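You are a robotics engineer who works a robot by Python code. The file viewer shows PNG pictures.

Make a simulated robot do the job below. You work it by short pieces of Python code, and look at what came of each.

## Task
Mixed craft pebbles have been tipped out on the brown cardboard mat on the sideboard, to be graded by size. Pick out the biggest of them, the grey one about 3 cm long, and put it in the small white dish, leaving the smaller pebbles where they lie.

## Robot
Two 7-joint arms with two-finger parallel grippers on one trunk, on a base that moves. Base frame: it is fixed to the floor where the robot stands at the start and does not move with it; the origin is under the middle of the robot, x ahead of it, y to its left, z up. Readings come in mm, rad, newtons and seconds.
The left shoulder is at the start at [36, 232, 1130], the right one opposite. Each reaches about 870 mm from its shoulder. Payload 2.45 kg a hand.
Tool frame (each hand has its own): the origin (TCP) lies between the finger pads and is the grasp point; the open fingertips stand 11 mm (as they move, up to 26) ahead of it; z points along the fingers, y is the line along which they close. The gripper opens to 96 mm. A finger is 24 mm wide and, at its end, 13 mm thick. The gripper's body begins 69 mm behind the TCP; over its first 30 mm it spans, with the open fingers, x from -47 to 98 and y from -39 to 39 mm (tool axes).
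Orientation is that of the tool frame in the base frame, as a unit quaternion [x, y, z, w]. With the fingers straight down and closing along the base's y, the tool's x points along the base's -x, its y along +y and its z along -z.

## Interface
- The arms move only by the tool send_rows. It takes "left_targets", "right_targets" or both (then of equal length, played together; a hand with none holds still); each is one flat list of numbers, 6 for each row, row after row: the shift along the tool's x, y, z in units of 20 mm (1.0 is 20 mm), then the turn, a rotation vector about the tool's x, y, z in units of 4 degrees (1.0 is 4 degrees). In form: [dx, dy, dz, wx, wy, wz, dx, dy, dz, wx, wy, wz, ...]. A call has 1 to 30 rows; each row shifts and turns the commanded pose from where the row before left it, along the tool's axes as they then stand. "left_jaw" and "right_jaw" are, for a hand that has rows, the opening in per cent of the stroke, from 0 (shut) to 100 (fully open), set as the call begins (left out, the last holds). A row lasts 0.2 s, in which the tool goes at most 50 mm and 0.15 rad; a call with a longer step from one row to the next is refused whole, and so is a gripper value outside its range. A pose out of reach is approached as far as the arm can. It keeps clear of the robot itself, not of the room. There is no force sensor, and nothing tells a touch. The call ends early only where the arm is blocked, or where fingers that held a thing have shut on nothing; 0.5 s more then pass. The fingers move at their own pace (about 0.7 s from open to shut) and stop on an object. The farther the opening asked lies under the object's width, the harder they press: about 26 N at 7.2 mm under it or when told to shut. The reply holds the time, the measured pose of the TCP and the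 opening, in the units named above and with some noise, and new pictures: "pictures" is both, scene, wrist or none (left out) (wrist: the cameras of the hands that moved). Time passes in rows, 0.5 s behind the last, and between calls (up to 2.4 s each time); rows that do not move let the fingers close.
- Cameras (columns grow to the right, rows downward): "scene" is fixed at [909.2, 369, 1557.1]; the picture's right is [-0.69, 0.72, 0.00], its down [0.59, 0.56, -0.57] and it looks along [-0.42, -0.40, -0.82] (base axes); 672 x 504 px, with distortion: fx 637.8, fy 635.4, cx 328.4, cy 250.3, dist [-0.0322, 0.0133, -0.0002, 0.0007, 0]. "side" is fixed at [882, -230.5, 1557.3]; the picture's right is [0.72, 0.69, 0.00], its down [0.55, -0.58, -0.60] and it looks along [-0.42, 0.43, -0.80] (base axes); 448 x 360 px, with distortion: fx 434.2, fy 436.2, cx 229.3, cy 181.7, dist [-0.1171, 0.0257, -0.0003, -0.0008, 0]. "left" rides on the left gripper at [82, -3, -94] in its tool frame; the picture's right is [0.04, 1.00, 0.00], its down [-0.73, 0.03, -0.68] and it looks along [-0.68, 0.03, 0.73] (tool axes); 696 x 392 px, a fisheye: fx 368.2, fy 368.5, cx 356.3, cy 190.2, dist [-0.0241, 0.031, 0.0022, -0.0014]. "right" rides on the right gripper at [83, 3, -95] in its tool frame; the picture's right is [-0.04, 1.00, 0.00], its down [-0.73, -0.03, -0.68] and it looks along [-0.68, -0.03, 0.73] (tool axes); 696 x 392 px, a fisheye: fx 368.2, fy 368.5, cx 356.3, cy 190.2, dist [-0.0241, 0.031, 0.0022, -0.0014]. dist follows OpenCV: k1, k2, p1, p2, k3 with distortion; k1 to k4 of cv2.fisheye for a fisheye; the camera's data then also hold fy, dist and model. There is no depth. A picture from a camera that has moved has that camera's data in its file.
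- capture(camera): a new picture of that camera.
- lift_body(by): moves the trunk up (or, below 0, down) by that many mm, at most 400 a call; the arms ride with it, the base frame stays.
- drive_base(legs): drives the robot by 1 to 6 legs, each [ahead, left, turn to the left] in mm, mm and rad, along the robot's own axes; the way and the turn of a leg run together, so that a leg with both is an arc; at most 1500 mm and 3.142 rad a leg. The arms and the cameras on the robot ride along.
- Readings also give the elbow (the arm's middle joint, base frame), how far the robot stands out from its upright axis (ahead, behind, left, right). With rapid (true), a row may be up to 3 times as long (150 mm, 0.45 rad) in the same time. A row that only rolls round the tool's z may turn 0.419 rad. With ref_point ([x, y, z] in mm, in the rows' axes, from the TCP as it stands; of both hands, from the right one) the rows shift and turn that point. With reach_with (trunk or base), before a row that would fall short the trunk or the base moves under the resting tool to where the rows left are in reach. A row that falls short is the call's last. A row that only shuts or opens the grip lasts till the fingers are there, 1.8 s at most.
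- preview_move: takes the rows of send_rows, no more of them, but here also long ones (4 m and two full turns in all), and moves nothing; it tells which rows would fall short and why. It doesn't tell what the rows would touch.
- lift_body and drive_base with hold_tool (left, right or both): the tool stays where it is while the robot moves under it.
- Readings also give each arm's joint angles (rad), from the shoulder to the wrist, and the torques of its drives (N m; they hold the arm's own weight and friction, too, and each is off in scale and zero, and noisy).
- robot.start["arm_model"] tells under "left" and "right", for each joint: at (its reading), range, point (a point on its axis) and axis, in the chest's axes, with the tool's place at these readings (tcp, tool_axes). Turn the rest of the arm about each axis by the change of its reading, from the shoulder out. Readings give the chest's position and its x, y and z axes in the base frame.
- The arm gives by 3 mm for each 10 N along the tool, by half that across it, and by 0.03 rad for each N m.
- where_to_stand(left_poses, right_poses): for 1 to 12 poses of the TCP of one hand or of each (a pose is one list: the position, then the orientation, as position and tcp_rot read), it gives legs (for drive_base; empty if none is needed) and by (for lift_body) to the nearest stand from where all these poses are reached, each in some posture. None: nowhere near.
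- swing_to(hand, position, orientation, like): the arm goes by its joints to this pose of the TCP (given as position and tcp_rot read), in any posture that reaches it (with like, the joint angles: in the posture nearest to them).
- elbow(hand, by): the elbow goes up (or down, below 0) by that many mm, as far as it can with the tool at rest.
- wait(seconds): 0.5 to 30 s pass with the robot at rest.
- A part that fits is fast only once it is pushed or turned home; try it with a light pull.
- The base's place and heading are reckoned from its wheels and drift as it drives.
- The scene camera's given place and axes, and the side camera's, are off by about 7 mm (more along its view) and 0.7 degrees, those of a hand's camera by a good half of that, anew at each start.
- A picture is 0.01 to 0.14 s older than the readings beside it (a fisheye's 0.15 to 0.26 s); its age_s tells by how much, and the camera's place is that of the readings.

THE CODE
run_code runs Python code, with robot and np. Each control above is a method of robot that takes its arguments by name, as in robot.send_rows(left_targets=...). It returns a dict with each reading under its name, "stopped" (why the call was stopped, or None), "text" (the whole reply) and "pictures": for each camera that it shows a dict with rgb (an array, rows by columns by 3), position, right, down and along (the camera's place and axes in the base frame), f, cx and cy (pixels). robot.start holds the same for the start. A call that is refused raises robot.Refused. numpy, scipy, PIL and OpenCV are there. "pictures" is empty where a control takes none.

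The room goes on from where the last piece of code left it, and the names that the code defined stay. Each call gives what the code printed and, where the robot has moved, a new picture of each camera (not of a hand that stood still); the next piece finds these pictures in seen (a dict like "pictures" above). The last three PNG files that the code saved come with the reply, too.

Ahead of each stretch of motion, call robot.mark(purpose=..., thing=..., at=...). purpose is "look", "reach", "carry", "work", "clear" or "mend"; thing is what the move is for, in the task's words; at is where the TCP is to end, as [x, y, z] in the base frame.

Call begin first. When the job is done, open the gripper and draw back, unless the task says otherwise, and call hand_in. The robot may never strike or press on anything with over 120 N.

Request:
begin()

```text
The code runs in /workdir/runs/start0.
clock: 0.0
left_position: [430.6, 135.5, 1104.8]
left_tcp_rot: [0.0, 1.0, 0.001, -0.001]
left_finger_gap: 96.1
left_joint angles: [1.742, 0.606, -1.133, 1.869, -1.337, 2.011, -1.808]
left_joint torques: [17.65, -0.53, 6.98, -0.75, 0.09, 0.03, -0.06]
left_elbow: [332.9, 404.7, 1170.4]
right_position: [401.3, -210.9, 1087.7]
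right_tcp_rot: [0.001, 1.0, 0.0, -0.001]
right_finger_gap: 95.9
right_joint angles: [1.691, 0.843, -1.087, 2.042, -1.295, 2.011, -1.874]
right_joint torques: [16.18, 0.19, 7.24, -2.94, 0.18, -0.01, -0.05]
right_elbow: [283.6, -472.6, 1154.2]
trunk travel left (down, up): [-299.0, 268.0]
robot x, y, heading: [1.1, 1.4, 0.003]
stands out: [479.0, 275.0, 479.0, 547.0]
chest position: [21.9, -0.5, 1130.2]
chest axes: [[0.9967, 0.0, -0.0811], [0.0, 1.0, 0.0005], [0.0811, -0.0005, 0.9967]]
at 0 s; pictures: scene, right, left, side
```

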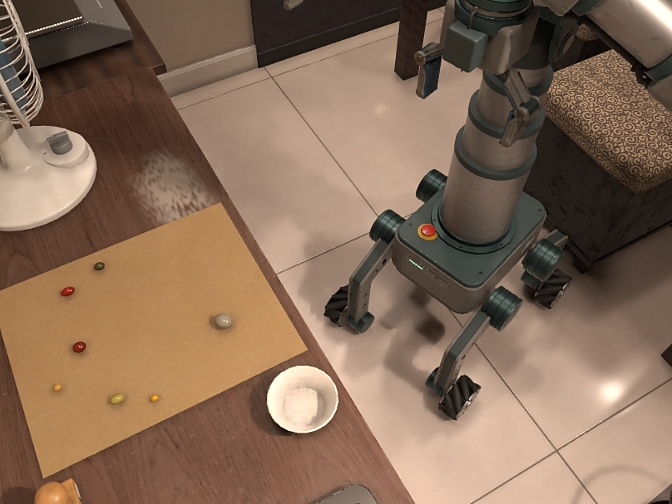

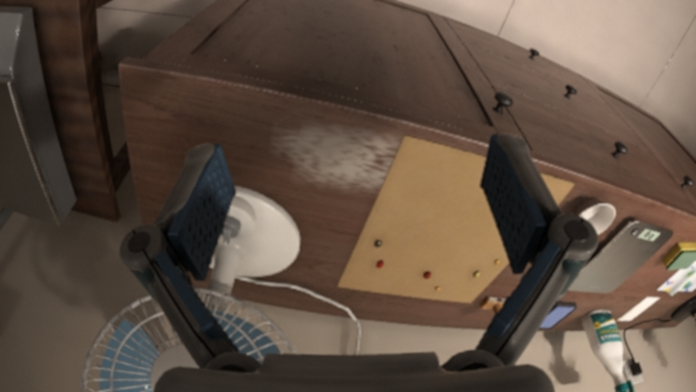

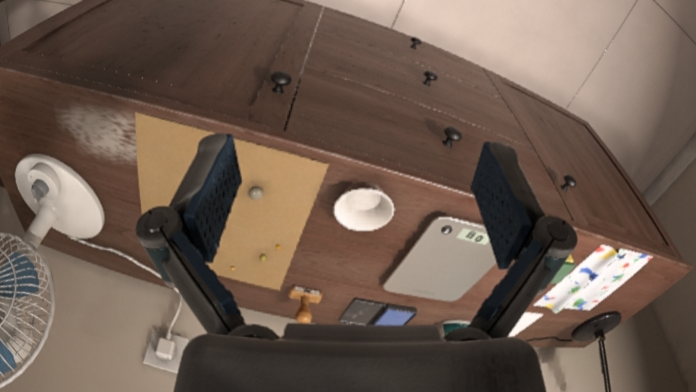

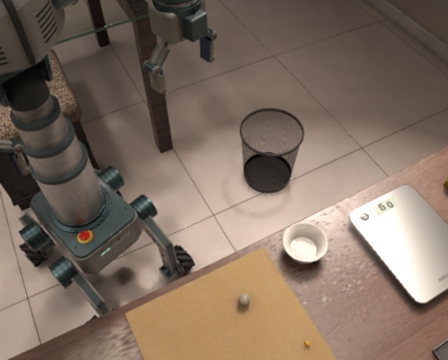

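```python
import cv2
from PIL import Image
S=robot.start
print(S.keys())
for k,p in S['pictures'].items():
    print(k,{a:(b if a!='rgb' else b.shape) for a,b in p.items()})
print(S['arm_model'])
def crop(p,c,r,fn,s=8):
    im=Image.fromarray(p['rgb']).crop((c[0]-r,c[1]-r,c[0]+r,c[1]+r)).resize((2*r*s,2*r*s),Image.BICUBIC); im.save(fn)
P=S['pictures']
crop(P['scene'],(270,365),80,'a.png',6)
crop(P['side'],(280,270),60,'b.png',8)
crop(P['left'],(320,200),80,'c.png',6)
```

```text
dict_keys(['stopped', 'text', 'clock', 'left_position', 'left_tcp_rot', 'left_finger_gap', 'left_joint angles', 'left_joint torques', 'left_elbow', 'right_position', 'right_tcp_rot', 'right_finger_gap', 'right_joint angles', 'right_joint torques', 'right_elbow', 'trunk travel left (down, up)', 'robot x, y, heading', 'stands out', 'chest position', 'chest axes', 'pictures', 'arm_model'])
scene {'position': array([ 909.2,  369. , 1557.1]), 'right': array([-0.6904,  0.7234,  0.    ]), 'down': array([ 0.5919,  0.5649, -0.575 ]), 'along': array([-0.4159, -0.397 , -0.8182]), 'f': 637.8, 'cx': 328.4, 'cy': 250.3, 'fy': 635.4, 'dist': array([-0.0322,  0.0133, -0.0002,  0.0007,  0.    ]), 'model': 'radial', 'age_s': 0.048, 'rgb': (504, 672, 3)}
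right {'position': array([ 318.8, -207.4, 1183. ]), 'right': array([0.0414, 0.9992, 0.0012]), 'down': array([ 0.7338, -0.0312,  0.6786]), 'along': array([ 0.678 , -0.0272, -0.7345]), 'f': 368.2, 'cx': 356.3, 'cy': 190.2, 'fy': 368.5, 'dist': array([-0.0241,  0.031 ,  0.0022, -0.0014]), 'model': 'fisheye', 'age_s': 0.169, 'rgb': (392, 696, 3)}
left {'position': array([ 351. ,  131.7, 1198.1]), 'right': array([-3.930e-02,  9.992e-01,  9.000e-04]), 'down': array([0.7343, 0.0282, 0.6782]), 'along': array([ 0.6776,  0.0274, -0.7349]), 'f': 368.2, 'cx': 356.3, 'cy': 190.2, 'fy': 368.5, 'dist': array([-0.0241,  0.031 ,  0.0022, -0.0014]), 'model': 'fisheye', 'age_s': 0.188, 'rgb': (392, 696, 3)}
side {'position': array([ 882. , -230.5, 1557.3]), 'right': array([0.7222, 0.6917, 0.    ]), 'down': array([ 0.5525, -0.5769, -0.6016]), 'along': array([-0.4161,  0.4345, -0.7988]), 'f': 434.2, 'cx': 229.3, 'cy': 181.7, 'fy': 436.2, 'dist': array([-0.1171,  0.0257, -0.0003, -0.0008,  0.    ]), 'model': 'radial', 'age_s': 0.052, 'rgb': (360, 448, 3)}
{'left': {'at': [1.74236, 0.60528, -1.13359, 1.86995, -1.33657, 2.01062, -1.80729], 'range': [[-1.15192, 2.96706], [-0.40143, 2.56563], [-2.56563, 2.56563], [0.03491, 2.51327], [-2.86234, 2.86234], [-2.00713, 2.00713], [-3.00197, 3.00197]], 'point': [[15.1, 162.0, 0.9], [15.1, 233.0, 0.9], [98.5, 291.6, 15.6], [306.2, 405.6, 65.6], [351.4, 326.3, 119.2], [389.2, 136.9, 214.5], [393.9, 136.8, 159.7]], 'axis': [[0.0, -1.0, 0.0005], [-0.1749, 0.0005, 0.9846], [-0.8097, -0.569, -0.1436], [0.3957, -0.3486, -0.8496], [-0.1755, 0.8794, -0.4426], [0.9687, 0.2345, 0.0818], [-0.0842, 0.0005, 0.9964]], 'slides': [False, False, False, False, False, False, False], 'tcp': [406.6, 136.8, 8.6], 'tool_axes': [[-0.9964, -0.0002, -0.0842], [-0.0001, 1.0, -0.0005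], [0.0842, -0.0005, -0.9964]]}, 'right': {'at': [1.69105, 0.84299, -1.08751, 2.04134, -1.29521, 2.01027, -1.87466], 'range': [[-1.15192, 2.96706], [-0.40143, 2.56563], [-2.56563, 2.56563], [0.03491, 2.51327], [-2.86234, 2.86234], [-2.00713, 2.00713], [-3.00197, 3.00197]], 'point': [[15.1, -160.8, 1.1], [15.1, -231.8, 1.1], [83.1, -308.7, 9.6], [259.8, -470.1, 46.1], [309.7, -394.7, 101.0], [360.2, -208.6, 197.2], [364.8, -208.6, 142.4]], 'axis': [[0.0, -1.0, 0.0005], [0.1241, -0.0005, -0.9923], [0.6601, -0.7466, 0.0829], [-0.4542, -0.3087, 0.8357], [0.2341, 0.8638, 0.4462], [-0.9508, 0.2993, -0.0805], [0.0842, -0.0006, -0.9964]], 'slides': [False, False, False, False, False, False, False], 'tcp': [377.5, -208.7, -8.7], 'tool_axes': [[-0.9964, 0.0001, -0.0842], [0.0002, 1.0, -0.0006], [0.0842, -0.0006, -0.9964]]}}
at 0 s; pictures: a.png, b.png, c.png
```

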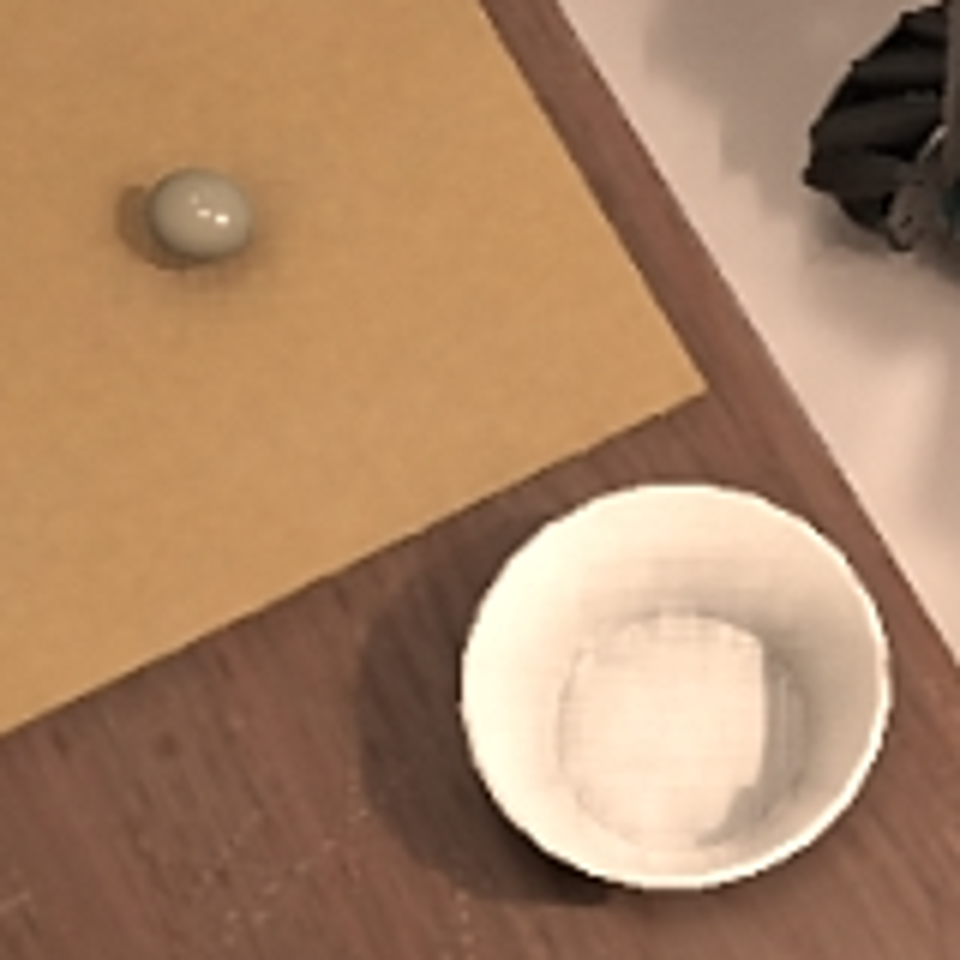

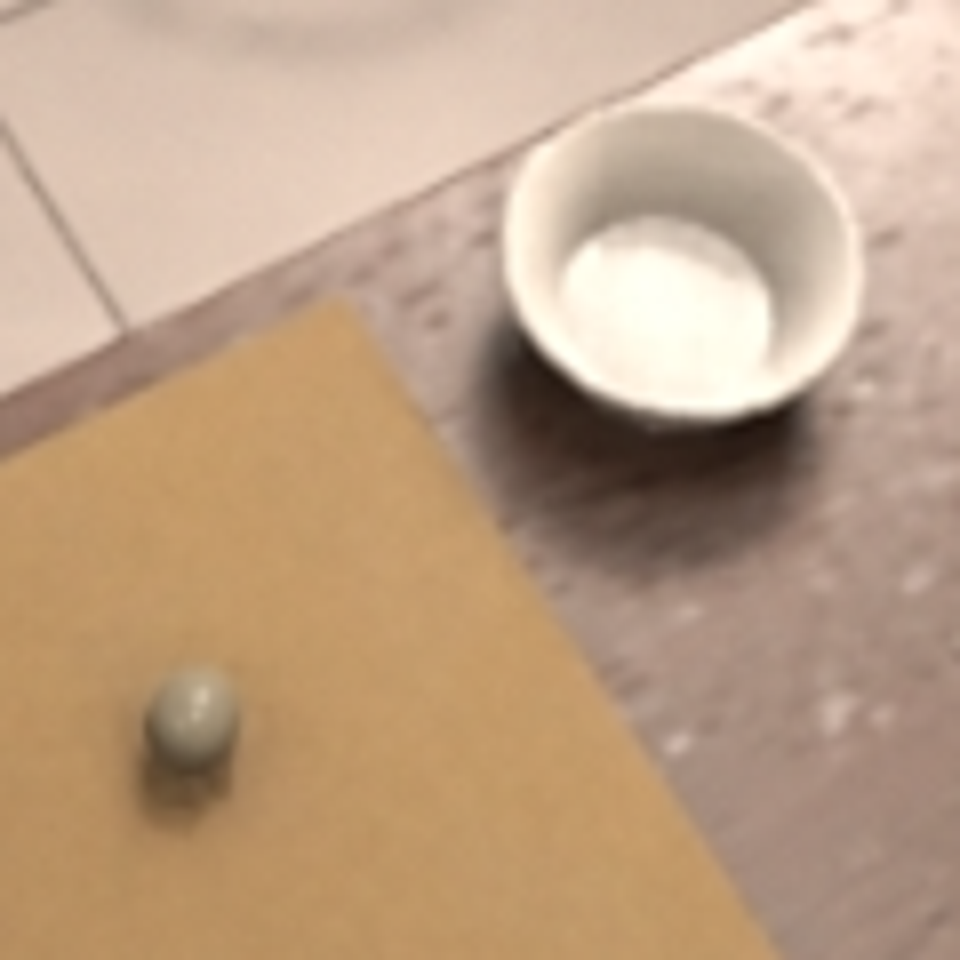

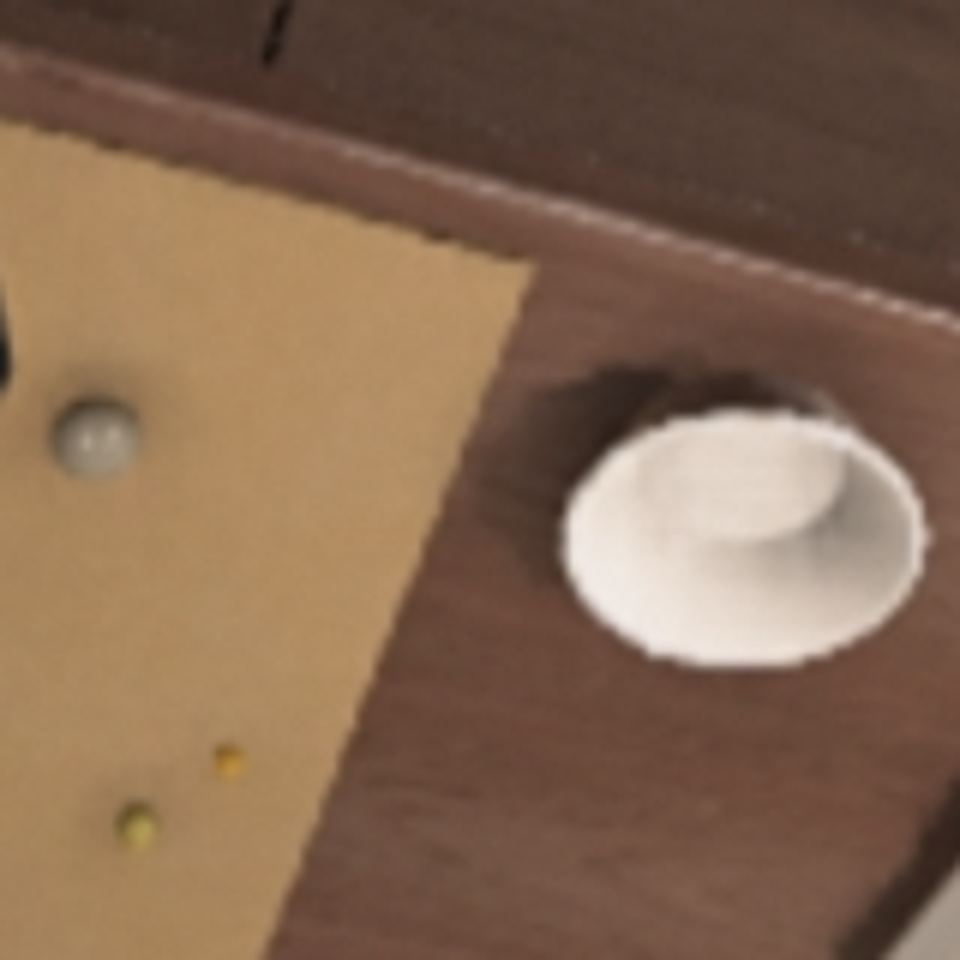

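```python
from scipy.spatial.transform import Rotation as Rot
from scipy.optimize import least_squares
def KR(p):
    K=np.array([[p['f'],0,p['cx']],[0,p['fy'],p['cy']],[0,0,1.]]); R=np.array([p['right'],p['down'],p['along']]); return K,R
def ray(p,uv):
    K,R=KR(p); a=np.array(uv,float).reshape(1,1,2)
    if p['model']=='fisheye': n=cv2.fisheye.undistortPoints(a,K,np.array(p['dist'],float))
    else: n=cv2.undistortPoints(a,K,np.array(p['dist'],float))
    d=R.T@np.array([*n.ravel(),1]); return np.array(p['position'],float),d/np.linalg.norm(d)
def proj(p,X):
    K,R=KR(p); Y=((np.array(X,float).reshape(-1,3)-p['position'])@R.T).reshape(-1,1,3)
    if p['model']=='fisheye': u,_=cv2.fisheye.projectPoints(Y,np.zeros(3),np.zeros(3),K,np.array(p['dist'],float))
    else: u,_=cv2.projectPoints(Y,np.zeros(3),np.zeros(3),K,np.array(p['dist'],float))
    return u.reshape(-1,2)
def tri(obs):
    A=np.zeros((3,3));b=np.zeros(3);rs=[ray(p,uv) for p,uv in obs]
    for o,d in rs:
        M=np.eye(3)-np.outer(d,d);A+=M;b+=M@o
    X=np.linalg.solve(A,b); return X.round(1),[round(float(np.linalg.norm(np.cross(X-o,d))),1) for o,d in rs]
def onz(p,uv,z):
    o,d=ray(p,uv); return o+d*(z-o[2])/d[2]
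sc=lambda x,y:(190+x/6-.5,285+y/6-.5); sd=lambda x,y:(220+x/8-.5,210+y/8-.5); lf=lambda x,y:(240+x/6-.5,120+y/6-.5)
O={'peb':dict(scene=sc(200,213),side=sd(193,718),left=lf(97,438)),
'corner':dict(scene=sc(708,388),side=sd(338,295),left=lf(537,263)),
'dish':dict(scene=sc(676,686),side=sd(683,262),left=lf(744,538)),
'yel':dict(scene=(154.5,398),side=(307,343.5),left=lf(229,761),right=(497,261)),
'olive':dict(scene=(117,398.5),left=lf(137,826),right=(477,273)),
'corner2':dict(scene=(220,202.5),side=(125,313),left=(136,113),right=(404,136.5)),
'corner3':dict(scene=(44,477),left=(280,290),right=(470,303)),
'red':dict(scene=(79,346.5),right=(427,274)),
'red2':dict(scene=(67.5,291),right=(380,263.5)),
}
for k,o in O.items():
    print(k,tri([(P[c],uv) for c,uv in o.items()]))
    if 'side' in o: print('   fixed',tri([(P[c],uv) for c,uv in o.items() if c in('scene','side')]))
Image.fromarray(P['scene']['rgb']).resize((1344,1008),Image.BICUBIC).save('a.png')
Image.fromarray(P['left']['rgb']).resize((1392,784),Image.BICUBIC).save('b.png')
Image.fromarray(P['right']['rgb']).resize((1392,784),Image.BICUBIC).save('c.png')
```

```text
peb (array([705.9,  -2.7, 826.8]), [9.0, 7.2, 5.6])
   fixed (array([707.7,  -5.1, 833.7]), [7.2, 7.2])
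corner (array([656.4, 102.6, 818.1]), [8.9, 6.8, 5.5])
   fixed (array([658.3,  99.3, 823.3]), [7.1, 7.1])
dish (array([715.9, 152.5, 843.1]), [8.0, 5.6, 4.2])
   fixed (array([717.9, 149.8, 848.9]), [6.2, 6.2])
yel (array([833.6,  16.6, 821.5]), [8.8, 5.5, 3.3, 3.9])
   fixed (array([834.9,  13.2, 825.8]), [6.2, 6.2])
olive (array([869.6, -14.3, 820.8]), [7.4, 3.4, 5.1])
corner2 (array([ 573.3, -162.1,  817.1]), [10.4, 9.4, 6.3, 3.1])
   fixed (array([ 576. , -164.8,  825.2]), [8.5, 8.5])
corner3 (array([9.856e+02, 5.000e-01, 8.166e+02]), [6.0, 5.0, 2.1])
red (array([ 863.1, -108.2,  822.7]), [5.4, 5.4])
red2 (array([ 826.9, -191.7,  821.1]), [5.0, 5.0])
at 0 s; pictures: a.png, b.png, c.png
```

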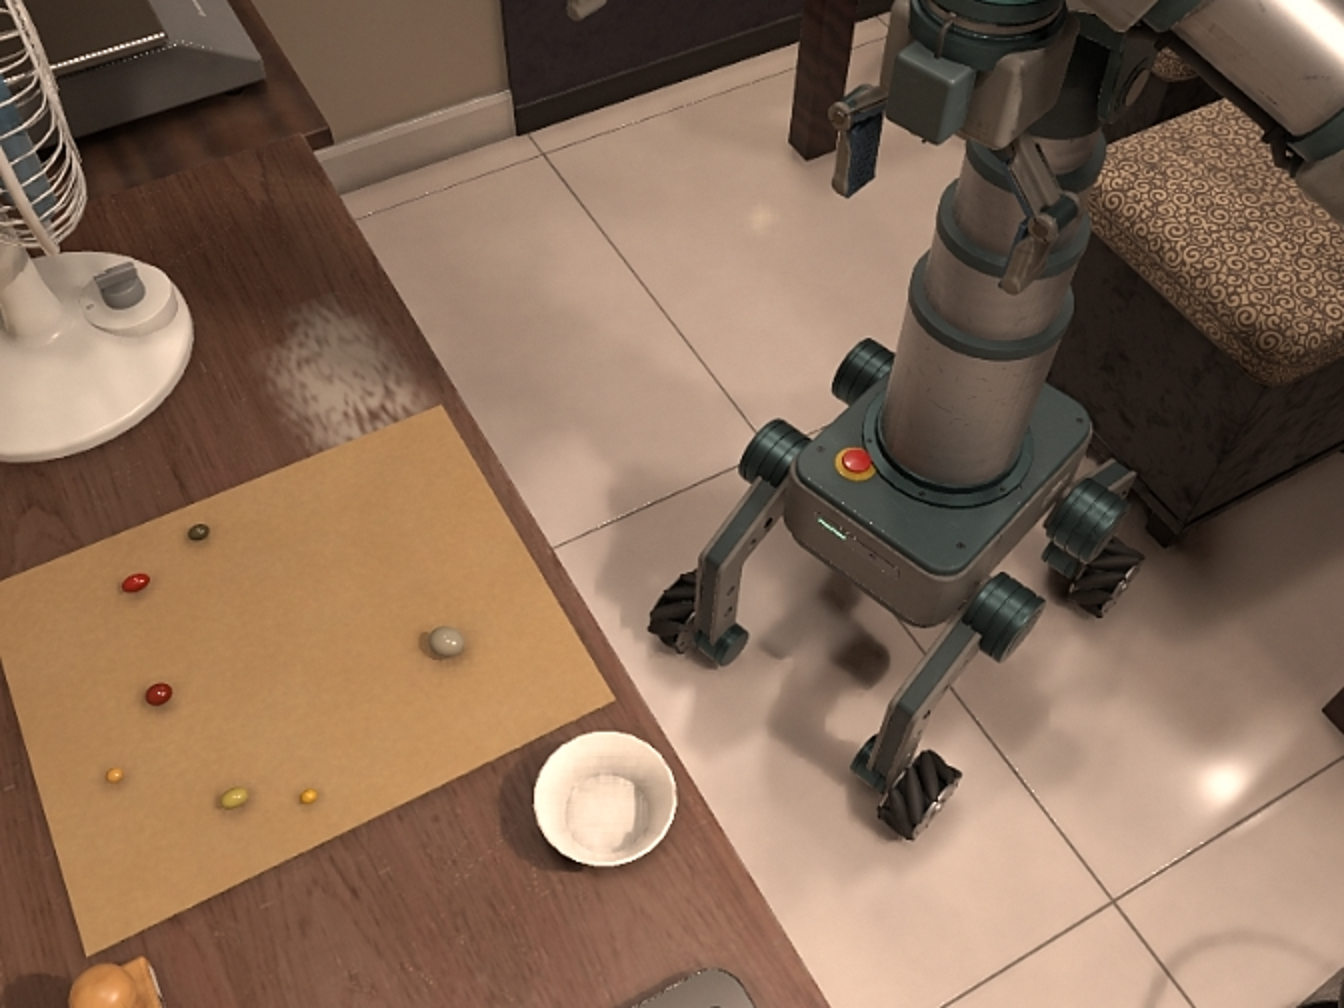

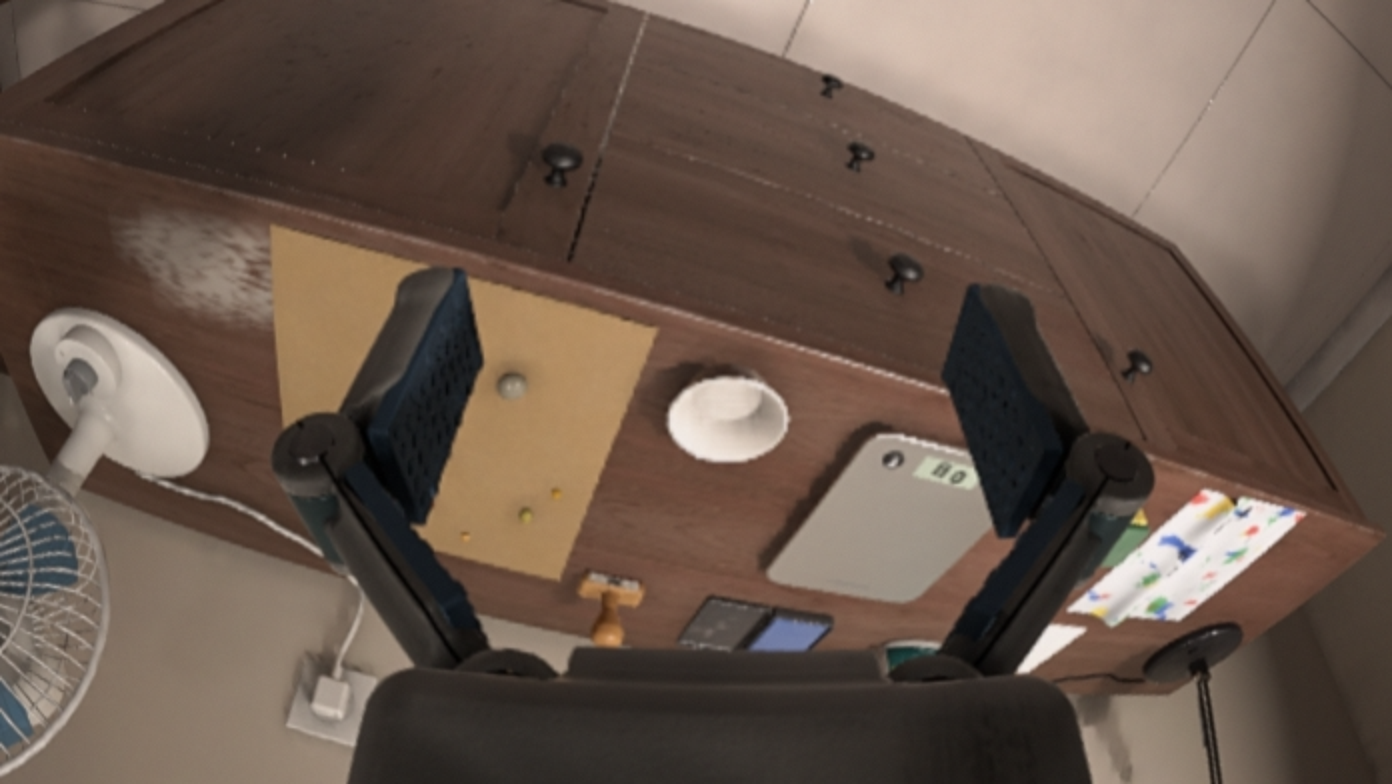

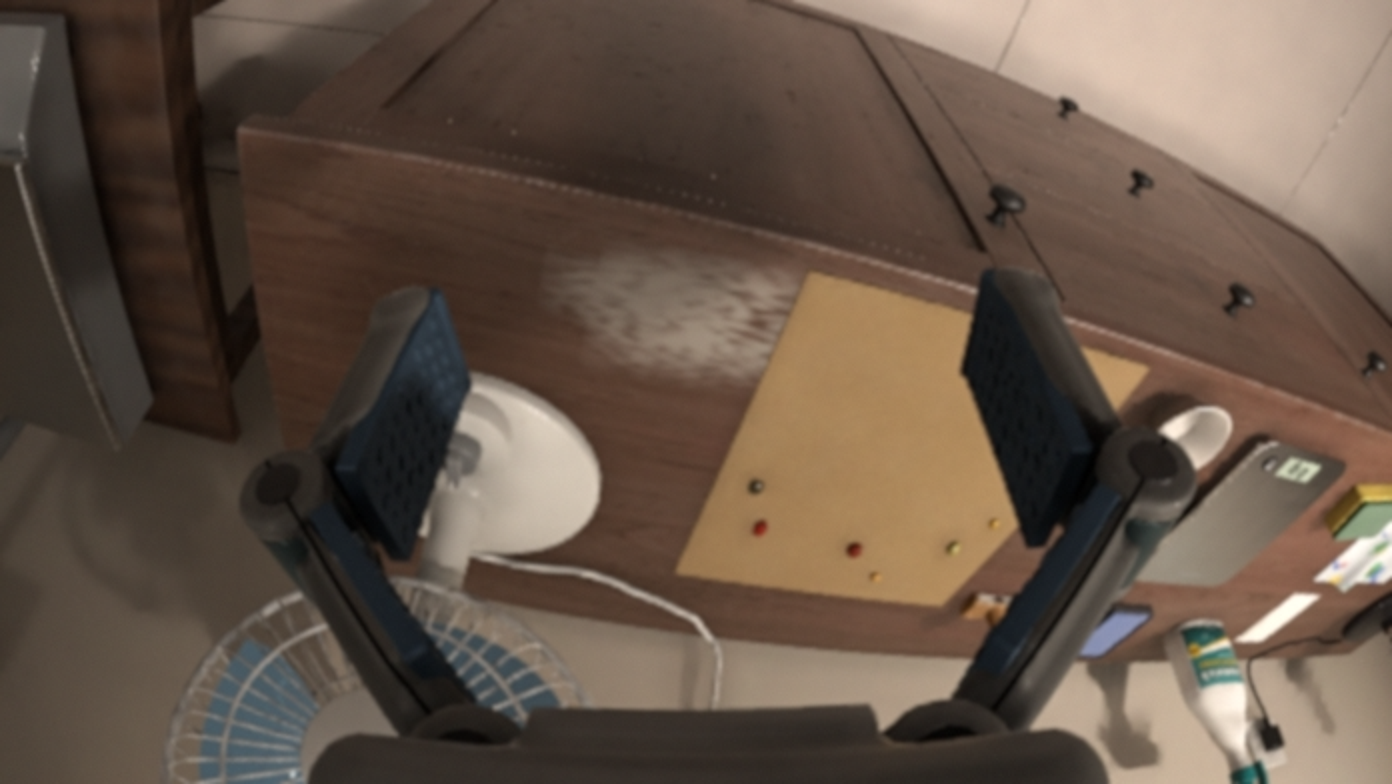

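```python
O['dark']=dict(scene=(99,266),right=(377.7,242.7))
O['yel2']=dict(scene=(56.7,387),left=(232.3,267.7),right=(437.5,288))
cams=['scene','side','left','right']
def adj(p,v):
    q=dict(p); Rm=Rot.from_rotvec(v[3:]).as_matrix()
    q['position']=p['position']+v[:3]
    for k in('right','down','along'): q[k]=Rm@p[k]
    return q
names=list(O)
X0=np.array([tri([(P[c],uv) for c,uv in O[k].items()])[0] for k in names])
def res(v):
    r=[]
    X=v[24:].reshape(-1,3)
    Q={c:adj(P[c],v[6*i:6*i+6]) for i,c in enumerate(cams)}
    for i,c in enumerate(cams):
        s=1 if i<2 else .6
        r+=list(v[6*i:6*i+3]/(4.5*s))+list(v[6*i+3:6*i+6]/(np.radians(.45)*s))
    for k,x in zip(names,X):
        for c,uv in O[k].items(): r+=list((proj(Q[c],x)[0]-uv)/(.6 if k!='dish' else 1.5))
    z=[X[names.index(k)][2] for k in('corner','corner2','corner3')]
    r+=[(z[0]-z[1])/.5,(z[0]-z[2])/.5]
    return np.array(r)
f=least_squares(res,np.r_[np.zeros(24),X0.ravel()],x_scale='jac')
print(f.cost); print(f.x[:24].reshape(4,6).round(3))
for k,x in zip(names,f.x[24:].reshape(-1,3)): print(k,x.round(1))
Q={c:adj(P[c],f.x[6*i:6*i+6]) for i,c in enumerate(cams)}
print('fan knob',tri([(Q['scene'],(58,140)),(Q['left'],(38,189)),(Q['right'],(229,229))]))
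tiles=[]
for c in('scene','side','left'):
    ims=[robot.capture(camera=c)['pictures'][c]['rgb'].astype(float) for _ in range(4)]
    im=np.mean(ims,0).astype(np.uint8); u,v=np.round(O['peb'][c]).astype(int); print(c,u-16,v-16)
    tiles.append(np.array(Image.fromarray(im[v-16:v+16,u-16:u+16]).resize((512,512),Image.BICUBIC)))
Image.fromarray(np.hstack(tiles)).save('a.png')
def pose(yaw,tilt=0):
    return Rot.from_euler('z',yaw,degrees=True)*Rot.from_euler('y',-tilt,degrees=True)*Rot.from_quat([0,1,0,0])
for yaw in(-60,-45,-30,0,30):
  for tilt in (0,15):
    q=list(pose(yaw,tilt).as_quat())
    r=robot.where_to_stand(left_poses=[[706,-3,835]+q,[706,-3,930]+q,[716,152,930]+q,[716,152,840]+q])
    print(yaw,tilt,r['text'] if r else r)
```

```text
11.051946014749799
[[-1.318e+00  3.159e+00  2.316e+00  5.000e-03  3.000e-03 -7.000e-03]
 [ 1.370e+00  8.530e-01 -4.860e+00  2.000e-03 -7.000e-03  1.000e-03]
 [-2.473e+00 -8.690e-01  2.290e+00 -3.000e-03  1.000e-03 -1.000e-03]
 [ 2.454e+00 -5.750e-01 -1.375e+00 -3.000e-03  4.000e-03 -3.000e-03]]
peb [705.7  -1.1 823.9]
corner [656.5 105.  814.5]
dish [716.3 154.8 839.7]
yel [834.3  16.8 818.3]
olive [866.2 -15.1 819.5]
corner2 [ 572.7 -161.5  814.4]
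corner3 [ 9.818e+02 -5.000e-01  8.146e+02]
red [ 858.  -108.2  819.6]
red2 [ 820.8 -191.   819. ]
dark [ 766.9 -194.8  817.9]
yel2 [909.1 -82.4 817.9]
fan knob (array([ 682.4, -402.1,  859.1]), [1.2, 0.7, 0.6])
scene 207 304
side 228 283
left 240 176
-60 0 legs: [[225.0, 0.0, 0.0]]
by: 0.0
-60 15 legs: [[150.0, -75.0, 0.0]]
by: 0.0
-45 0 legs: [[225.0, 0.0, 0.0]]
by: 0.0
-45 15 legs: [[150.0, 0.0, 0.0]]
by: 0.0
-30 0 legs: [[225.0, 0.0, 0.0]]
by: 0.0
-30 15 legs: [[150.0, 0.0, 0.0]]
by: 0.0
0 0 legs: [[225.0, 0.0, 0.0]]
by: 0.0
0 15 legs: [[150.0, 0.0, 0.0]]
by: 0.0
30 0 legs: [[225.0, 0.0, 0.0]]
by: 0.0
30 15 legs: [[150.0, -75.0, 0.0]]
by: 0.0
at 0 s; pictures: scene, side, a.png
```

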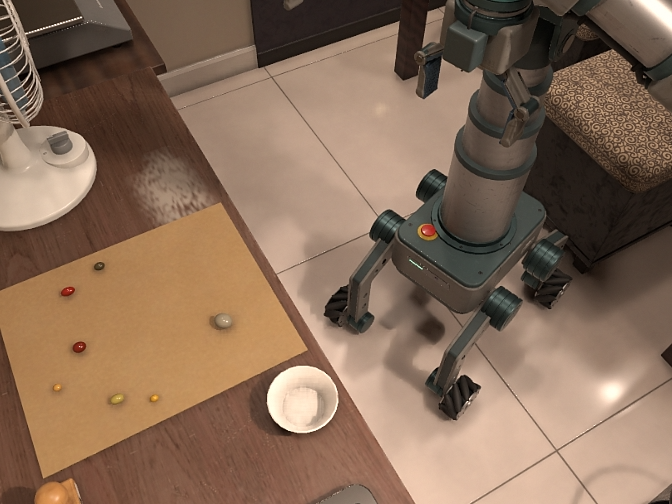

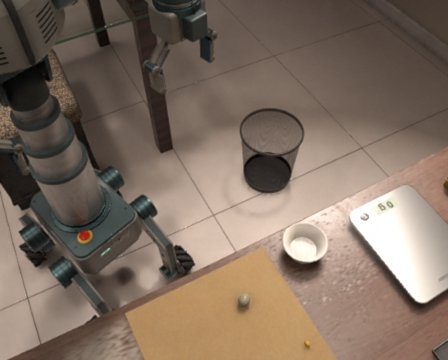

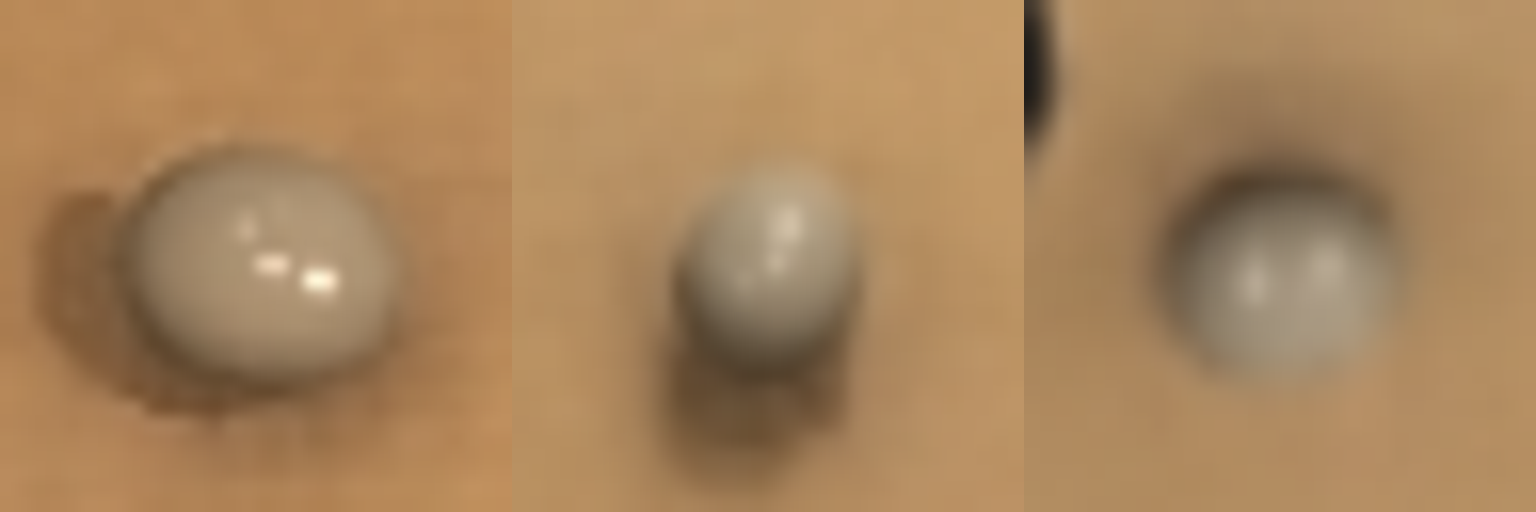

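```python
for n,uv in dict(stool=(585,270),stool2=(530,195),leg=(405,78),rw=(338,322),lw=(460,415),lrw=(553,303),dark=(262,66)).items(): print(n,onz(Q['scene'],uv,0).round())
for n,uv in dict(bin=(267,175),leg=(166,152)).items(): print(n,onz(Q['side'],uv,0).round())
for uv in [(152,68),(277,273),(414,503)]: print('edge',onz(Q['scene'],uv,813).round())
for uv in [(97,170),(20,231),(40,126)]: print('fanbase',onz(Q['scene'],uv,820).round())
# dish rim
for c,pts in dict(scene=[sc(462,690),sc(890,690),sc(678,484),sc(678,889)],side=[sd(504,255),sd(864,270),sd(670,104),sd(690,420)],left=[lf(563,540),lf(926,538),lf(750,410),lf(745,666)]).items():
    print(c,[onz(Q[c],u,840)[:2].round() for u in pts])
print('dish floor',tri([(Q['scene'],sc(684,730)),(Q['side'],sd(665,310)),(Q['left'],lf(738,472))]))
# ellipsoid fit
out={'scene':[(207+x/16-.5,304+y/16-.5) for x,y in [(122,255),(150,180),(240,146),(330,168),(385,220),(402,285),(365,358),(285,390),(200,370),(145,320)]],
'side':[(228+(x-512)/16-.5,283+y/16-.5) for x,y in [(677,280),(700,205),(780,158),(840,188),(860,255),(835,335),(765,378),(700,345)]],
'left':[(240+(x-1024)/16-.5,176+y/16-.5) for x,y in [(1162,275),(1195,200),(1280,168),(1365,195),(1398,270),(1365,350),(1280,385),(1195,352)]]}
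def efit(obs,x0):
    rays=[ray(p,u) for p,us in obs for u in us]
    def r(v):
        M=np.diag(1/v[3:6])@Rot.from_euler('z',-v[6]).as_matrix(); o_=[]
        for o,d in rays:
            a=M@(o-v[:3]); b=M@d; b/=np.linalg.norm(b); o_.append((np.linalg.norm(np.cross(a,b))-1)*10)
        return o_+[(v[5]-9)*.1]
    f=least_squares(r,x0); return f.x,f.cost
v,c=efit([(Q[c],u) for c,u in out.items()],[705.7,-1,824,13,10,9,2.0]); print(v.round(1),np.degrees(v[6]),c)

def rows_for(p0,R0,path):
    rows=[];p=np.array(p0,float);R=R0
    for p1,R1 in path:
        rows+=list(R.inv().apply(np.array(p1)-p)/20)+list(np.degrees((R.inv()*R1).as_rotvec())/4); p=np.array(p1,float);R=R1
    return [float(x) for x in rows]
for b in [(80,-12,-.3),(120,-18,-.3),(150,-22,-.3)]:
    Rb=Rot.from_euler('z',b[2]); L=lambda p:Rb.inv().apply(np.array(p)-[b[0],b[1],0]); Rl=Rb.inv()*pose(-67)
    ps=[[706,-1,930],[706,-1,830],[706,-1,890],[716,155,890],[716,155,835],[716,155,960]]
    print(b,robot.preview_move(left_targets=rows_for(S['left_position'],Rot.from_quat(S['left_tcp_rot']),[(L(p),Rl) for p in ps]))['text'])
    print(robot.where_to_stand(left_poses=[list(L(p))+list(Rl.as_quat()) for p in ps])['text'])
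```

```text
stool [-363.  226.    0.]
stool2 [-496.  -52.   -0.]
leg [-659. -701.    0.]
rw [ 264. -184.    0.]
lw [248. 223.   0.]
lrw [-200.  218.    0.]
dark [ -340. -1133.     0.]
bin [184. 762.   0.]
leg [-247.  534.    0.]
edge [ 450. -488.  813.]
edge [601.  -9. 813.]
edge [711. 325. 813.]
fanbase [ 664. -346.  820.]
fanbase [ 811. -328.  820.]
fanbase [ 672. -497.  820.]
scene [array([746., 125.]), array([688., 186.]), array([685., 125.]), array([745., 184.])]
side [array([685., 127.]), array([749., 183.]), array([688., 187.]), array([743., 124.])]
left [array([718., 112.]), array([714., 197.]), array([676., 154.]), array([761., 157.])]
dish floor (array([716.2, 154.5, 816.8]), [1.5, 0.2, 1.4])
[705.8  -1.1 824.   11.8   9.9   9.3   2. ] 112.85912521075252 1.257906733183522
(80, -12, -0.3) left hand would fall short: row 1, 2, 3, 4, 5, 6 (row 1: joint 7 at its end (1 is at the shoulder); short by 43.0 mm and 0.157 rad; another posture of the arm reaches the last pose; with reach_with the robot looks for a place from which the rows are in reach)
legs: [[75.0, 0.0, 0.0]]
by: 0.0
(120, -18, -0.3) left hand would fall short: row 1, 2, 3, 4, 5, 6 (row 1: joint 7 at its end (1 is at the shoulder); short by 22.0 mm and 0.087 rad; another posture of the arm reaches the last pose; with reach_with the robot looks for a place from which the rows are in reach)
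legs: []
by: 0.0
(150, -22, -0.3) left hand would fall short: row 1, 2, 3, 4, 5, 6 (row 1: joint 7 at its end (1 is at the shoulder); short by 6.0 mm and 0.035 rad; another posture of the arm reaches the last pose; with reach_with the robot looks for a place from which the rows are in reach)
legs: []
by: 0.0
at 0 s; pictures: scene, side
```

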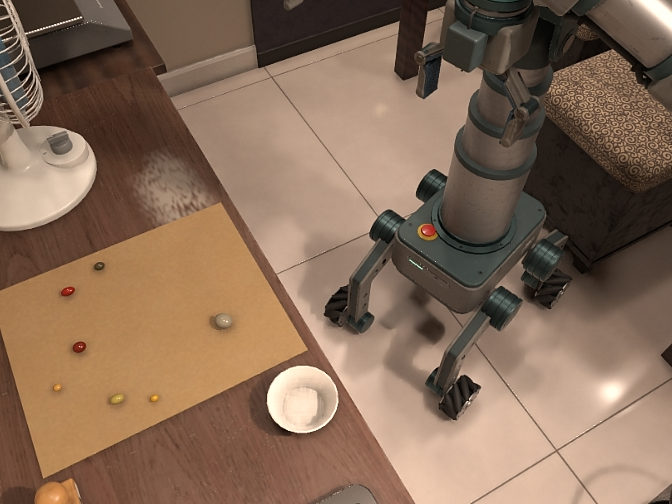

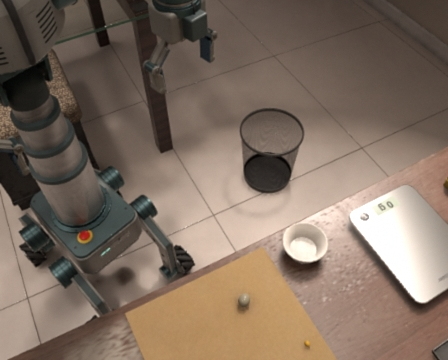

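```python
print('cage bottom',tri([(Q['left'],(5,234)),(Q['right'],(207,289))]))
print('cage side',tri([(Q['left'],(55,305)),(Q['right'],(295,360))]))
for uv in [(44,95),(30,40),(20,0),(25,122)]:
    print(uv,[onz(Q['scene'],uv,z).round() for z in (950,1000,1050)])
for b in [(160,-24,-.3),(175,-26,-.3),(175,0,-.3)]:
  for yaw in (-67,-62):
    Rb=Rot.from_euler('z',b[2]); L=lambda p:Rb.inv().apply(np.array(p)-[b[0],b[1],0]); Rl=Rb.inv()*pose(yaw)
    ps=[[706,-1,930],[706,-1,830],[706,-1,890],[716,155,890],[716,155,835],[716,155,960]]
    print(b,yaw,robot.preview_move(left_targets=rows_for(S['left_position'],Rot.from_quat(S['left_tcp_rot']),[(L(p),Rl) for p in ps]))['text'])
```

```text
cage bottom (array([ 684.8, -409.1,  958.5]), [1.3, 1.3])
cage side (array([ 763.7, -305.3, 1017.3]), [4.1, 4.1])
(44, 95) [array([ 676., -395.,  950.]), array([ 695., -332., 1000.]), array([ 714., -269., 1050.])]
(30, 40) [array([ 622., -520.,  950.]), array([ 645., -447., 1000.]), array([ 669., -374., 1050.])]
(20, 0) [array([ 577., -625.,  950.]), array([ 604., -543., 1000.]), array([ 631., -461., 1050.])]
(25, 122) [array([ 724., -366.,  950.]), array([ 739., -305., 1000.]), array([ 754., -245., 1050.])]
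(160, -24, -0.3) -67 left hand would fall short: row 2, 3, 4, 5, 6 (row 2: joint 7 at its end (1 is at the shoulder); short by 60.0 mm and 0.0 rad; another posture of the arm reaches the last pose; with reach_with the robot looks for a place from which the rows are in reach)
(160, -24, -0.3) -62 left hand would fall short: row 4, 5, 6 (row 4: joint 7 at its end (1 is at the shoulder); short by 95.0 mm and 0.0 rad; another posture of the arm reaches the last pose; with reach_with the robot looks for a place from which the rows are in reach)
(175, -26, -0.3) -67 left hand would fall short: row 4, 5, 6 (row 4: joint 7 at its end (1 is at the shoulder); short by 125.0 mm and 0.0 rad; another posture of the arm reaches the last pose; with reach_with the robot looks for a place from which the rows are in reach)
(175, -26, -0.3) -62 left hand would fall short: row 4, 5, 6 (row 4: joint 7 at its end (1 is at the shoulder); short by 72.0 mm and 0.0 rad; another posture of the arm reaches the last pose; with reach_with the robot looks for a place from which the rows are in reach)
(175, 0, -0.3) -67 left hand would fall short: row 4, 5, 6 (row 4: joint 7 at its end (1 is at the shoulder); short by 104.0 mm and 0.0 rad; another posture of the arm reaches the last pose; with reach_with the robot looks for a place from which the rows are in reach)
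(175, 0, -0.3) -62 left hand would fall short: row 4, 5, 6 (row 4: joint 7 at its end (1 is at the shoulder); short by 39.0 mm and 0.017 rad; another posture of the arm reaches the last pose; with reach_with the robot looks for a place from which the rows are in reach)
at 0 s; pictures: scene, side
```

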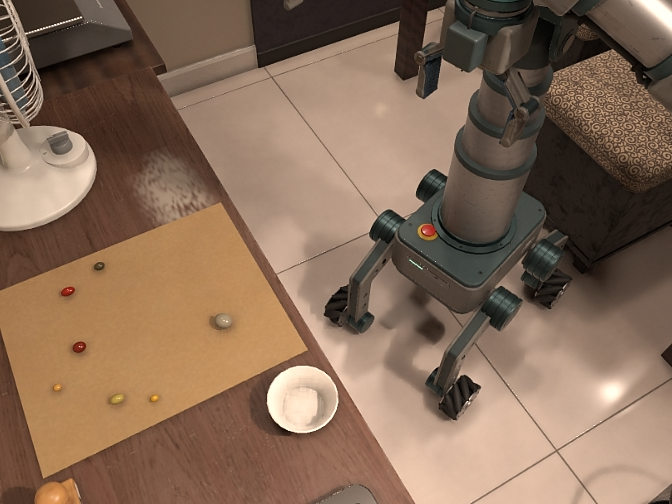

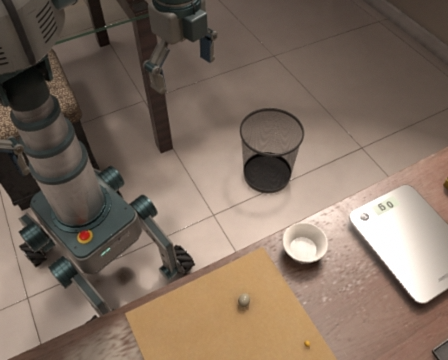

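```python
for b in [(150,30,-.3),(170,30,-.3),(185,30,-.3)]:
  for yaw in (-70,-65):
    Rb=Rot.from_euler('z',b[2]); L=lambda p:Rb.inv().apply(np.array(p)-[b[0],b[1],0])
    ps=[([706,-1,900],yaw),([706,-1,830],yaw),([706,-1,890],yaw+3),([716,155,890],-40),([716,155,835],-40),([716,155,960],-40)]
    print(b,yaw,robot.preview_move(left_targets=rows_for(S['left_position'],Rot.from_quat(S['left_tcp_rot']),[(L(p),Rb.inv()*pose(y)) for p,y in ps]))['text'])
```

```text
(150, 30, -0.3) -70 left hand would fall short: row 1, 2, 3 (row 1: joint 7 at its end (1 is at the shoulder); short by 10.0 mm and 0.035 rad; another posture of the arm reaches the last pose; with reach_with the robot looks for a place from which the rows are in reach)
(150, 30, -0.3) -65 every row is in reach
(170, 30, -0.3) -70 every row is in reach
(170, 30, -0.3) -65 every row is in reach
(185, 30, -0.3) -70 every row is in reach
(185, 30, -0.3) -65 every row is in reach
at 0 s; pictures: scene, side
```

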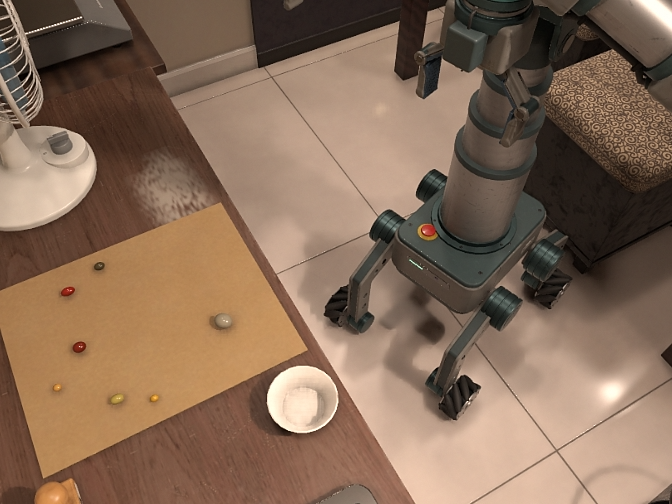

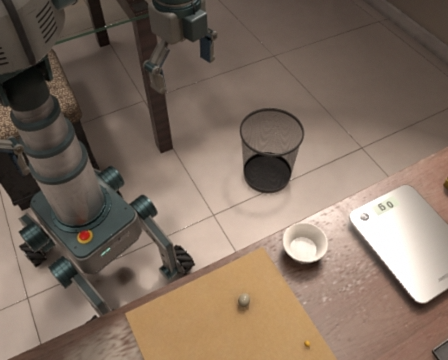

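```python
robot.mark(purpose='reach',thing='the biggest, grey pebble',at=[706,-1,835])
a=Rot.from_euler('z',.15).apply([168,30,0])/.996
r=robot.drive_base(legs=[[float(a[0]),float(a[1]),-.3]]); print(r['text'])
```

```text
clock: 2.1
left_position: [618.6, 29.4, 1103.2]
left_tcp_rot: [0.151, 0.989, 0.001, -0.001]
left_finger_gap: 96.1
left_joint angles: [1.742, 0.606, -1.133, 1.869, -1.335, 2.011, -1.806]
left_joint torques: [17.54, -0.52, 7.09, -0.74, 0.0, -0.02, -0.1]
left_elbow: [604.4, 316.8, 1172.0]
right_position: [485.9, -291.7, 1089.0]
right_tcp_rot: [0.152, 0.988, 0.0, -0.001]
right_finger_gap: 95.9
right_joint angles: [1.689, 0.843, -1.087, 2.04, -1.295, 2.011, -1.874]
right_joint torques: [16.3, 0.64, 6.87, -2.77, 0.08, -0.04, -0.05]
right_elbow: [298.1, -503.8, 1157.0]
trunk travel left (down, up): [-299.0, 268.0]
robot x, y, heading: [166.2, 27.4, -0.307]
stands out: [478.0, 301.0, 479.0, 547.0]
chest position: [184.7, 22.6, 1131.1]
chest axes: [[0.9508, -0.299, -0.0806], [0.3, 0.9539, 0.0005], [0.0768, -0.0247, 0.9967]]
at 2 s; pictures: scene, right, left, side
```

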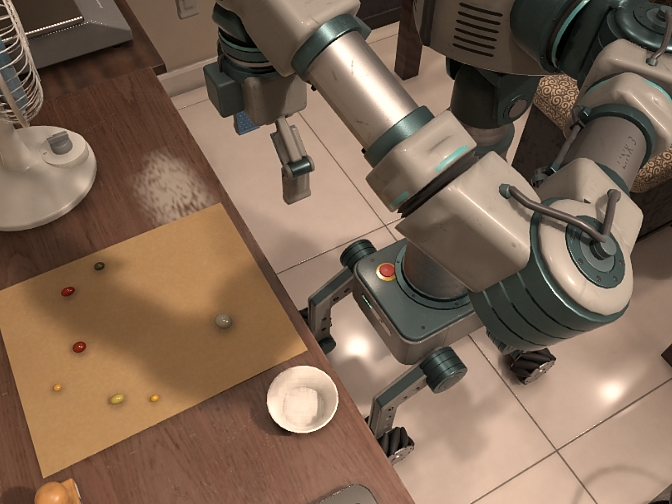

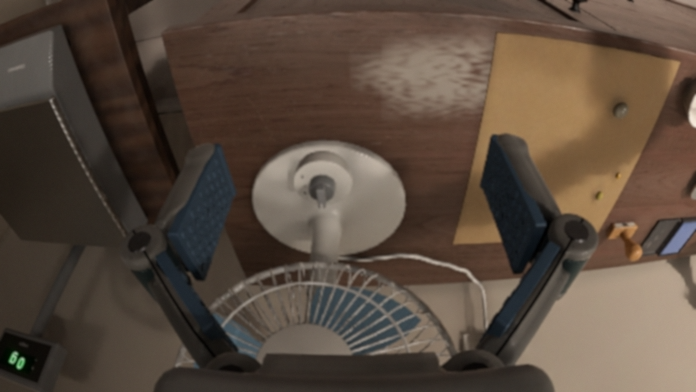

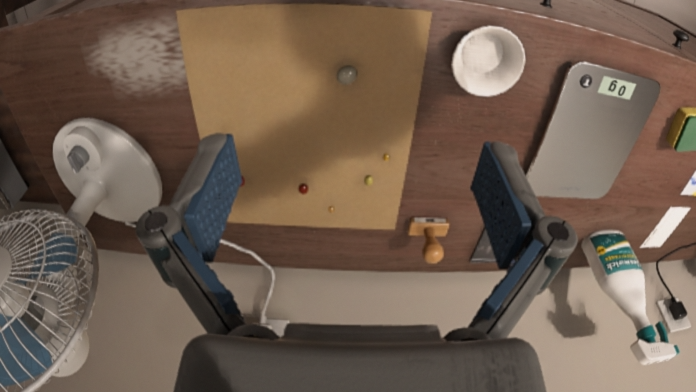

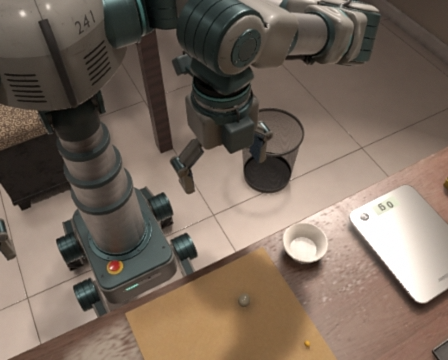

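```python
P1=dict(seen); r1=r
print(onz(P1['left'],(346.5,74),824),onz(P1['right'],(620,109),824),onz(P1['left'],(488.5,60.5),840))
cur=[np.array(r['left_position']),Rot.from_quat(r['left_tcp_rot'])]
def go(path,jaw=None,pics='none'):
    global cur
    kw=dict(left_targets=rows_for(cur[0],cur[1],path))
    if jaw is not None: kw['left_jaw']=jaw
    r=robot.send_rows(**kw); cur=[np.array(path[-1][0],float),path[-1][1]]; print(r['text']); return r
def line(p1,R1,n):
    p0,R0=cur; w=(R0.inv()*R1).as_rotvec(); o=[]
    for i in range(1,n+1):
        t=i/n; s=t*t*(3-2*t); o.append((p0+(np.array(p1)-p0)*s,R0*Rot.from_rotvec(w*s)))
    return o
pe=onz(P1['left'],(346.5,74),824)
assert np.linalg.norm(pe-[706,-1,824])<15
robot.mark(purpose='reach',thing='the biggest, grey pebble',at=[706,-1,838])
r=go(line([(706+pe[0])/2,(-1+pe[1])/2,895],pose(-65),10),jaw=50)
```

```text
[701.24399954  -5.10603787 824.        ] [700.90616147   1.38977095 824.        ] [712.37022622 149.51276444 840.        ]
clock: 5.1
left_position: [703.6, -2.5, 895.4]
left_tcp_rot: [0.537, 0.843, -0.002, -0.001]
left_finger_gap: 47.7
left_joint angles: [1.585, 0.579, -1.553, 1.649, -1.623, 1.557, -2.902]
left_joint torques: [20.17, 0.16, 8.24, 0.46, 0.15, 0.13, -0.06]
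left_elbow: [608.9, 305.6, 1114.8]
right_position: [486.3, -292.1, 1088.8]
right_tcp_rot: [0.152, 0.988, 0.001, -0.001]
right_finger_gap: 95.9
right_joint angles: [1.693, 0.843, -1.091, 2.042, -1.293, 2.009, -1.874]
right_joint torques: [16.24, 0.37, 7.07, -3.22, 0.11, 0.08, -0.02]
right_elbow: [296.1, -506.2, 1155.8]
left joints allow a turn about the tool's z of: [0.0, -5.934]
trunk travel left (down, up): [-299.0, 268.0]
robot x, y, heading: [166.1, 27.3, -0.307]
stands out: [574.0, 301.0, 461.0, 547.0]
chest position: [186.1, 22.6, 1129.4]
chest axes: [[0.9508, -0.299, -0.0812], [0.3, 0.9539, 0.0005], [0.0773, -0.0249, 0.9967]]
at 5 s; pictures: scene, left, side
```

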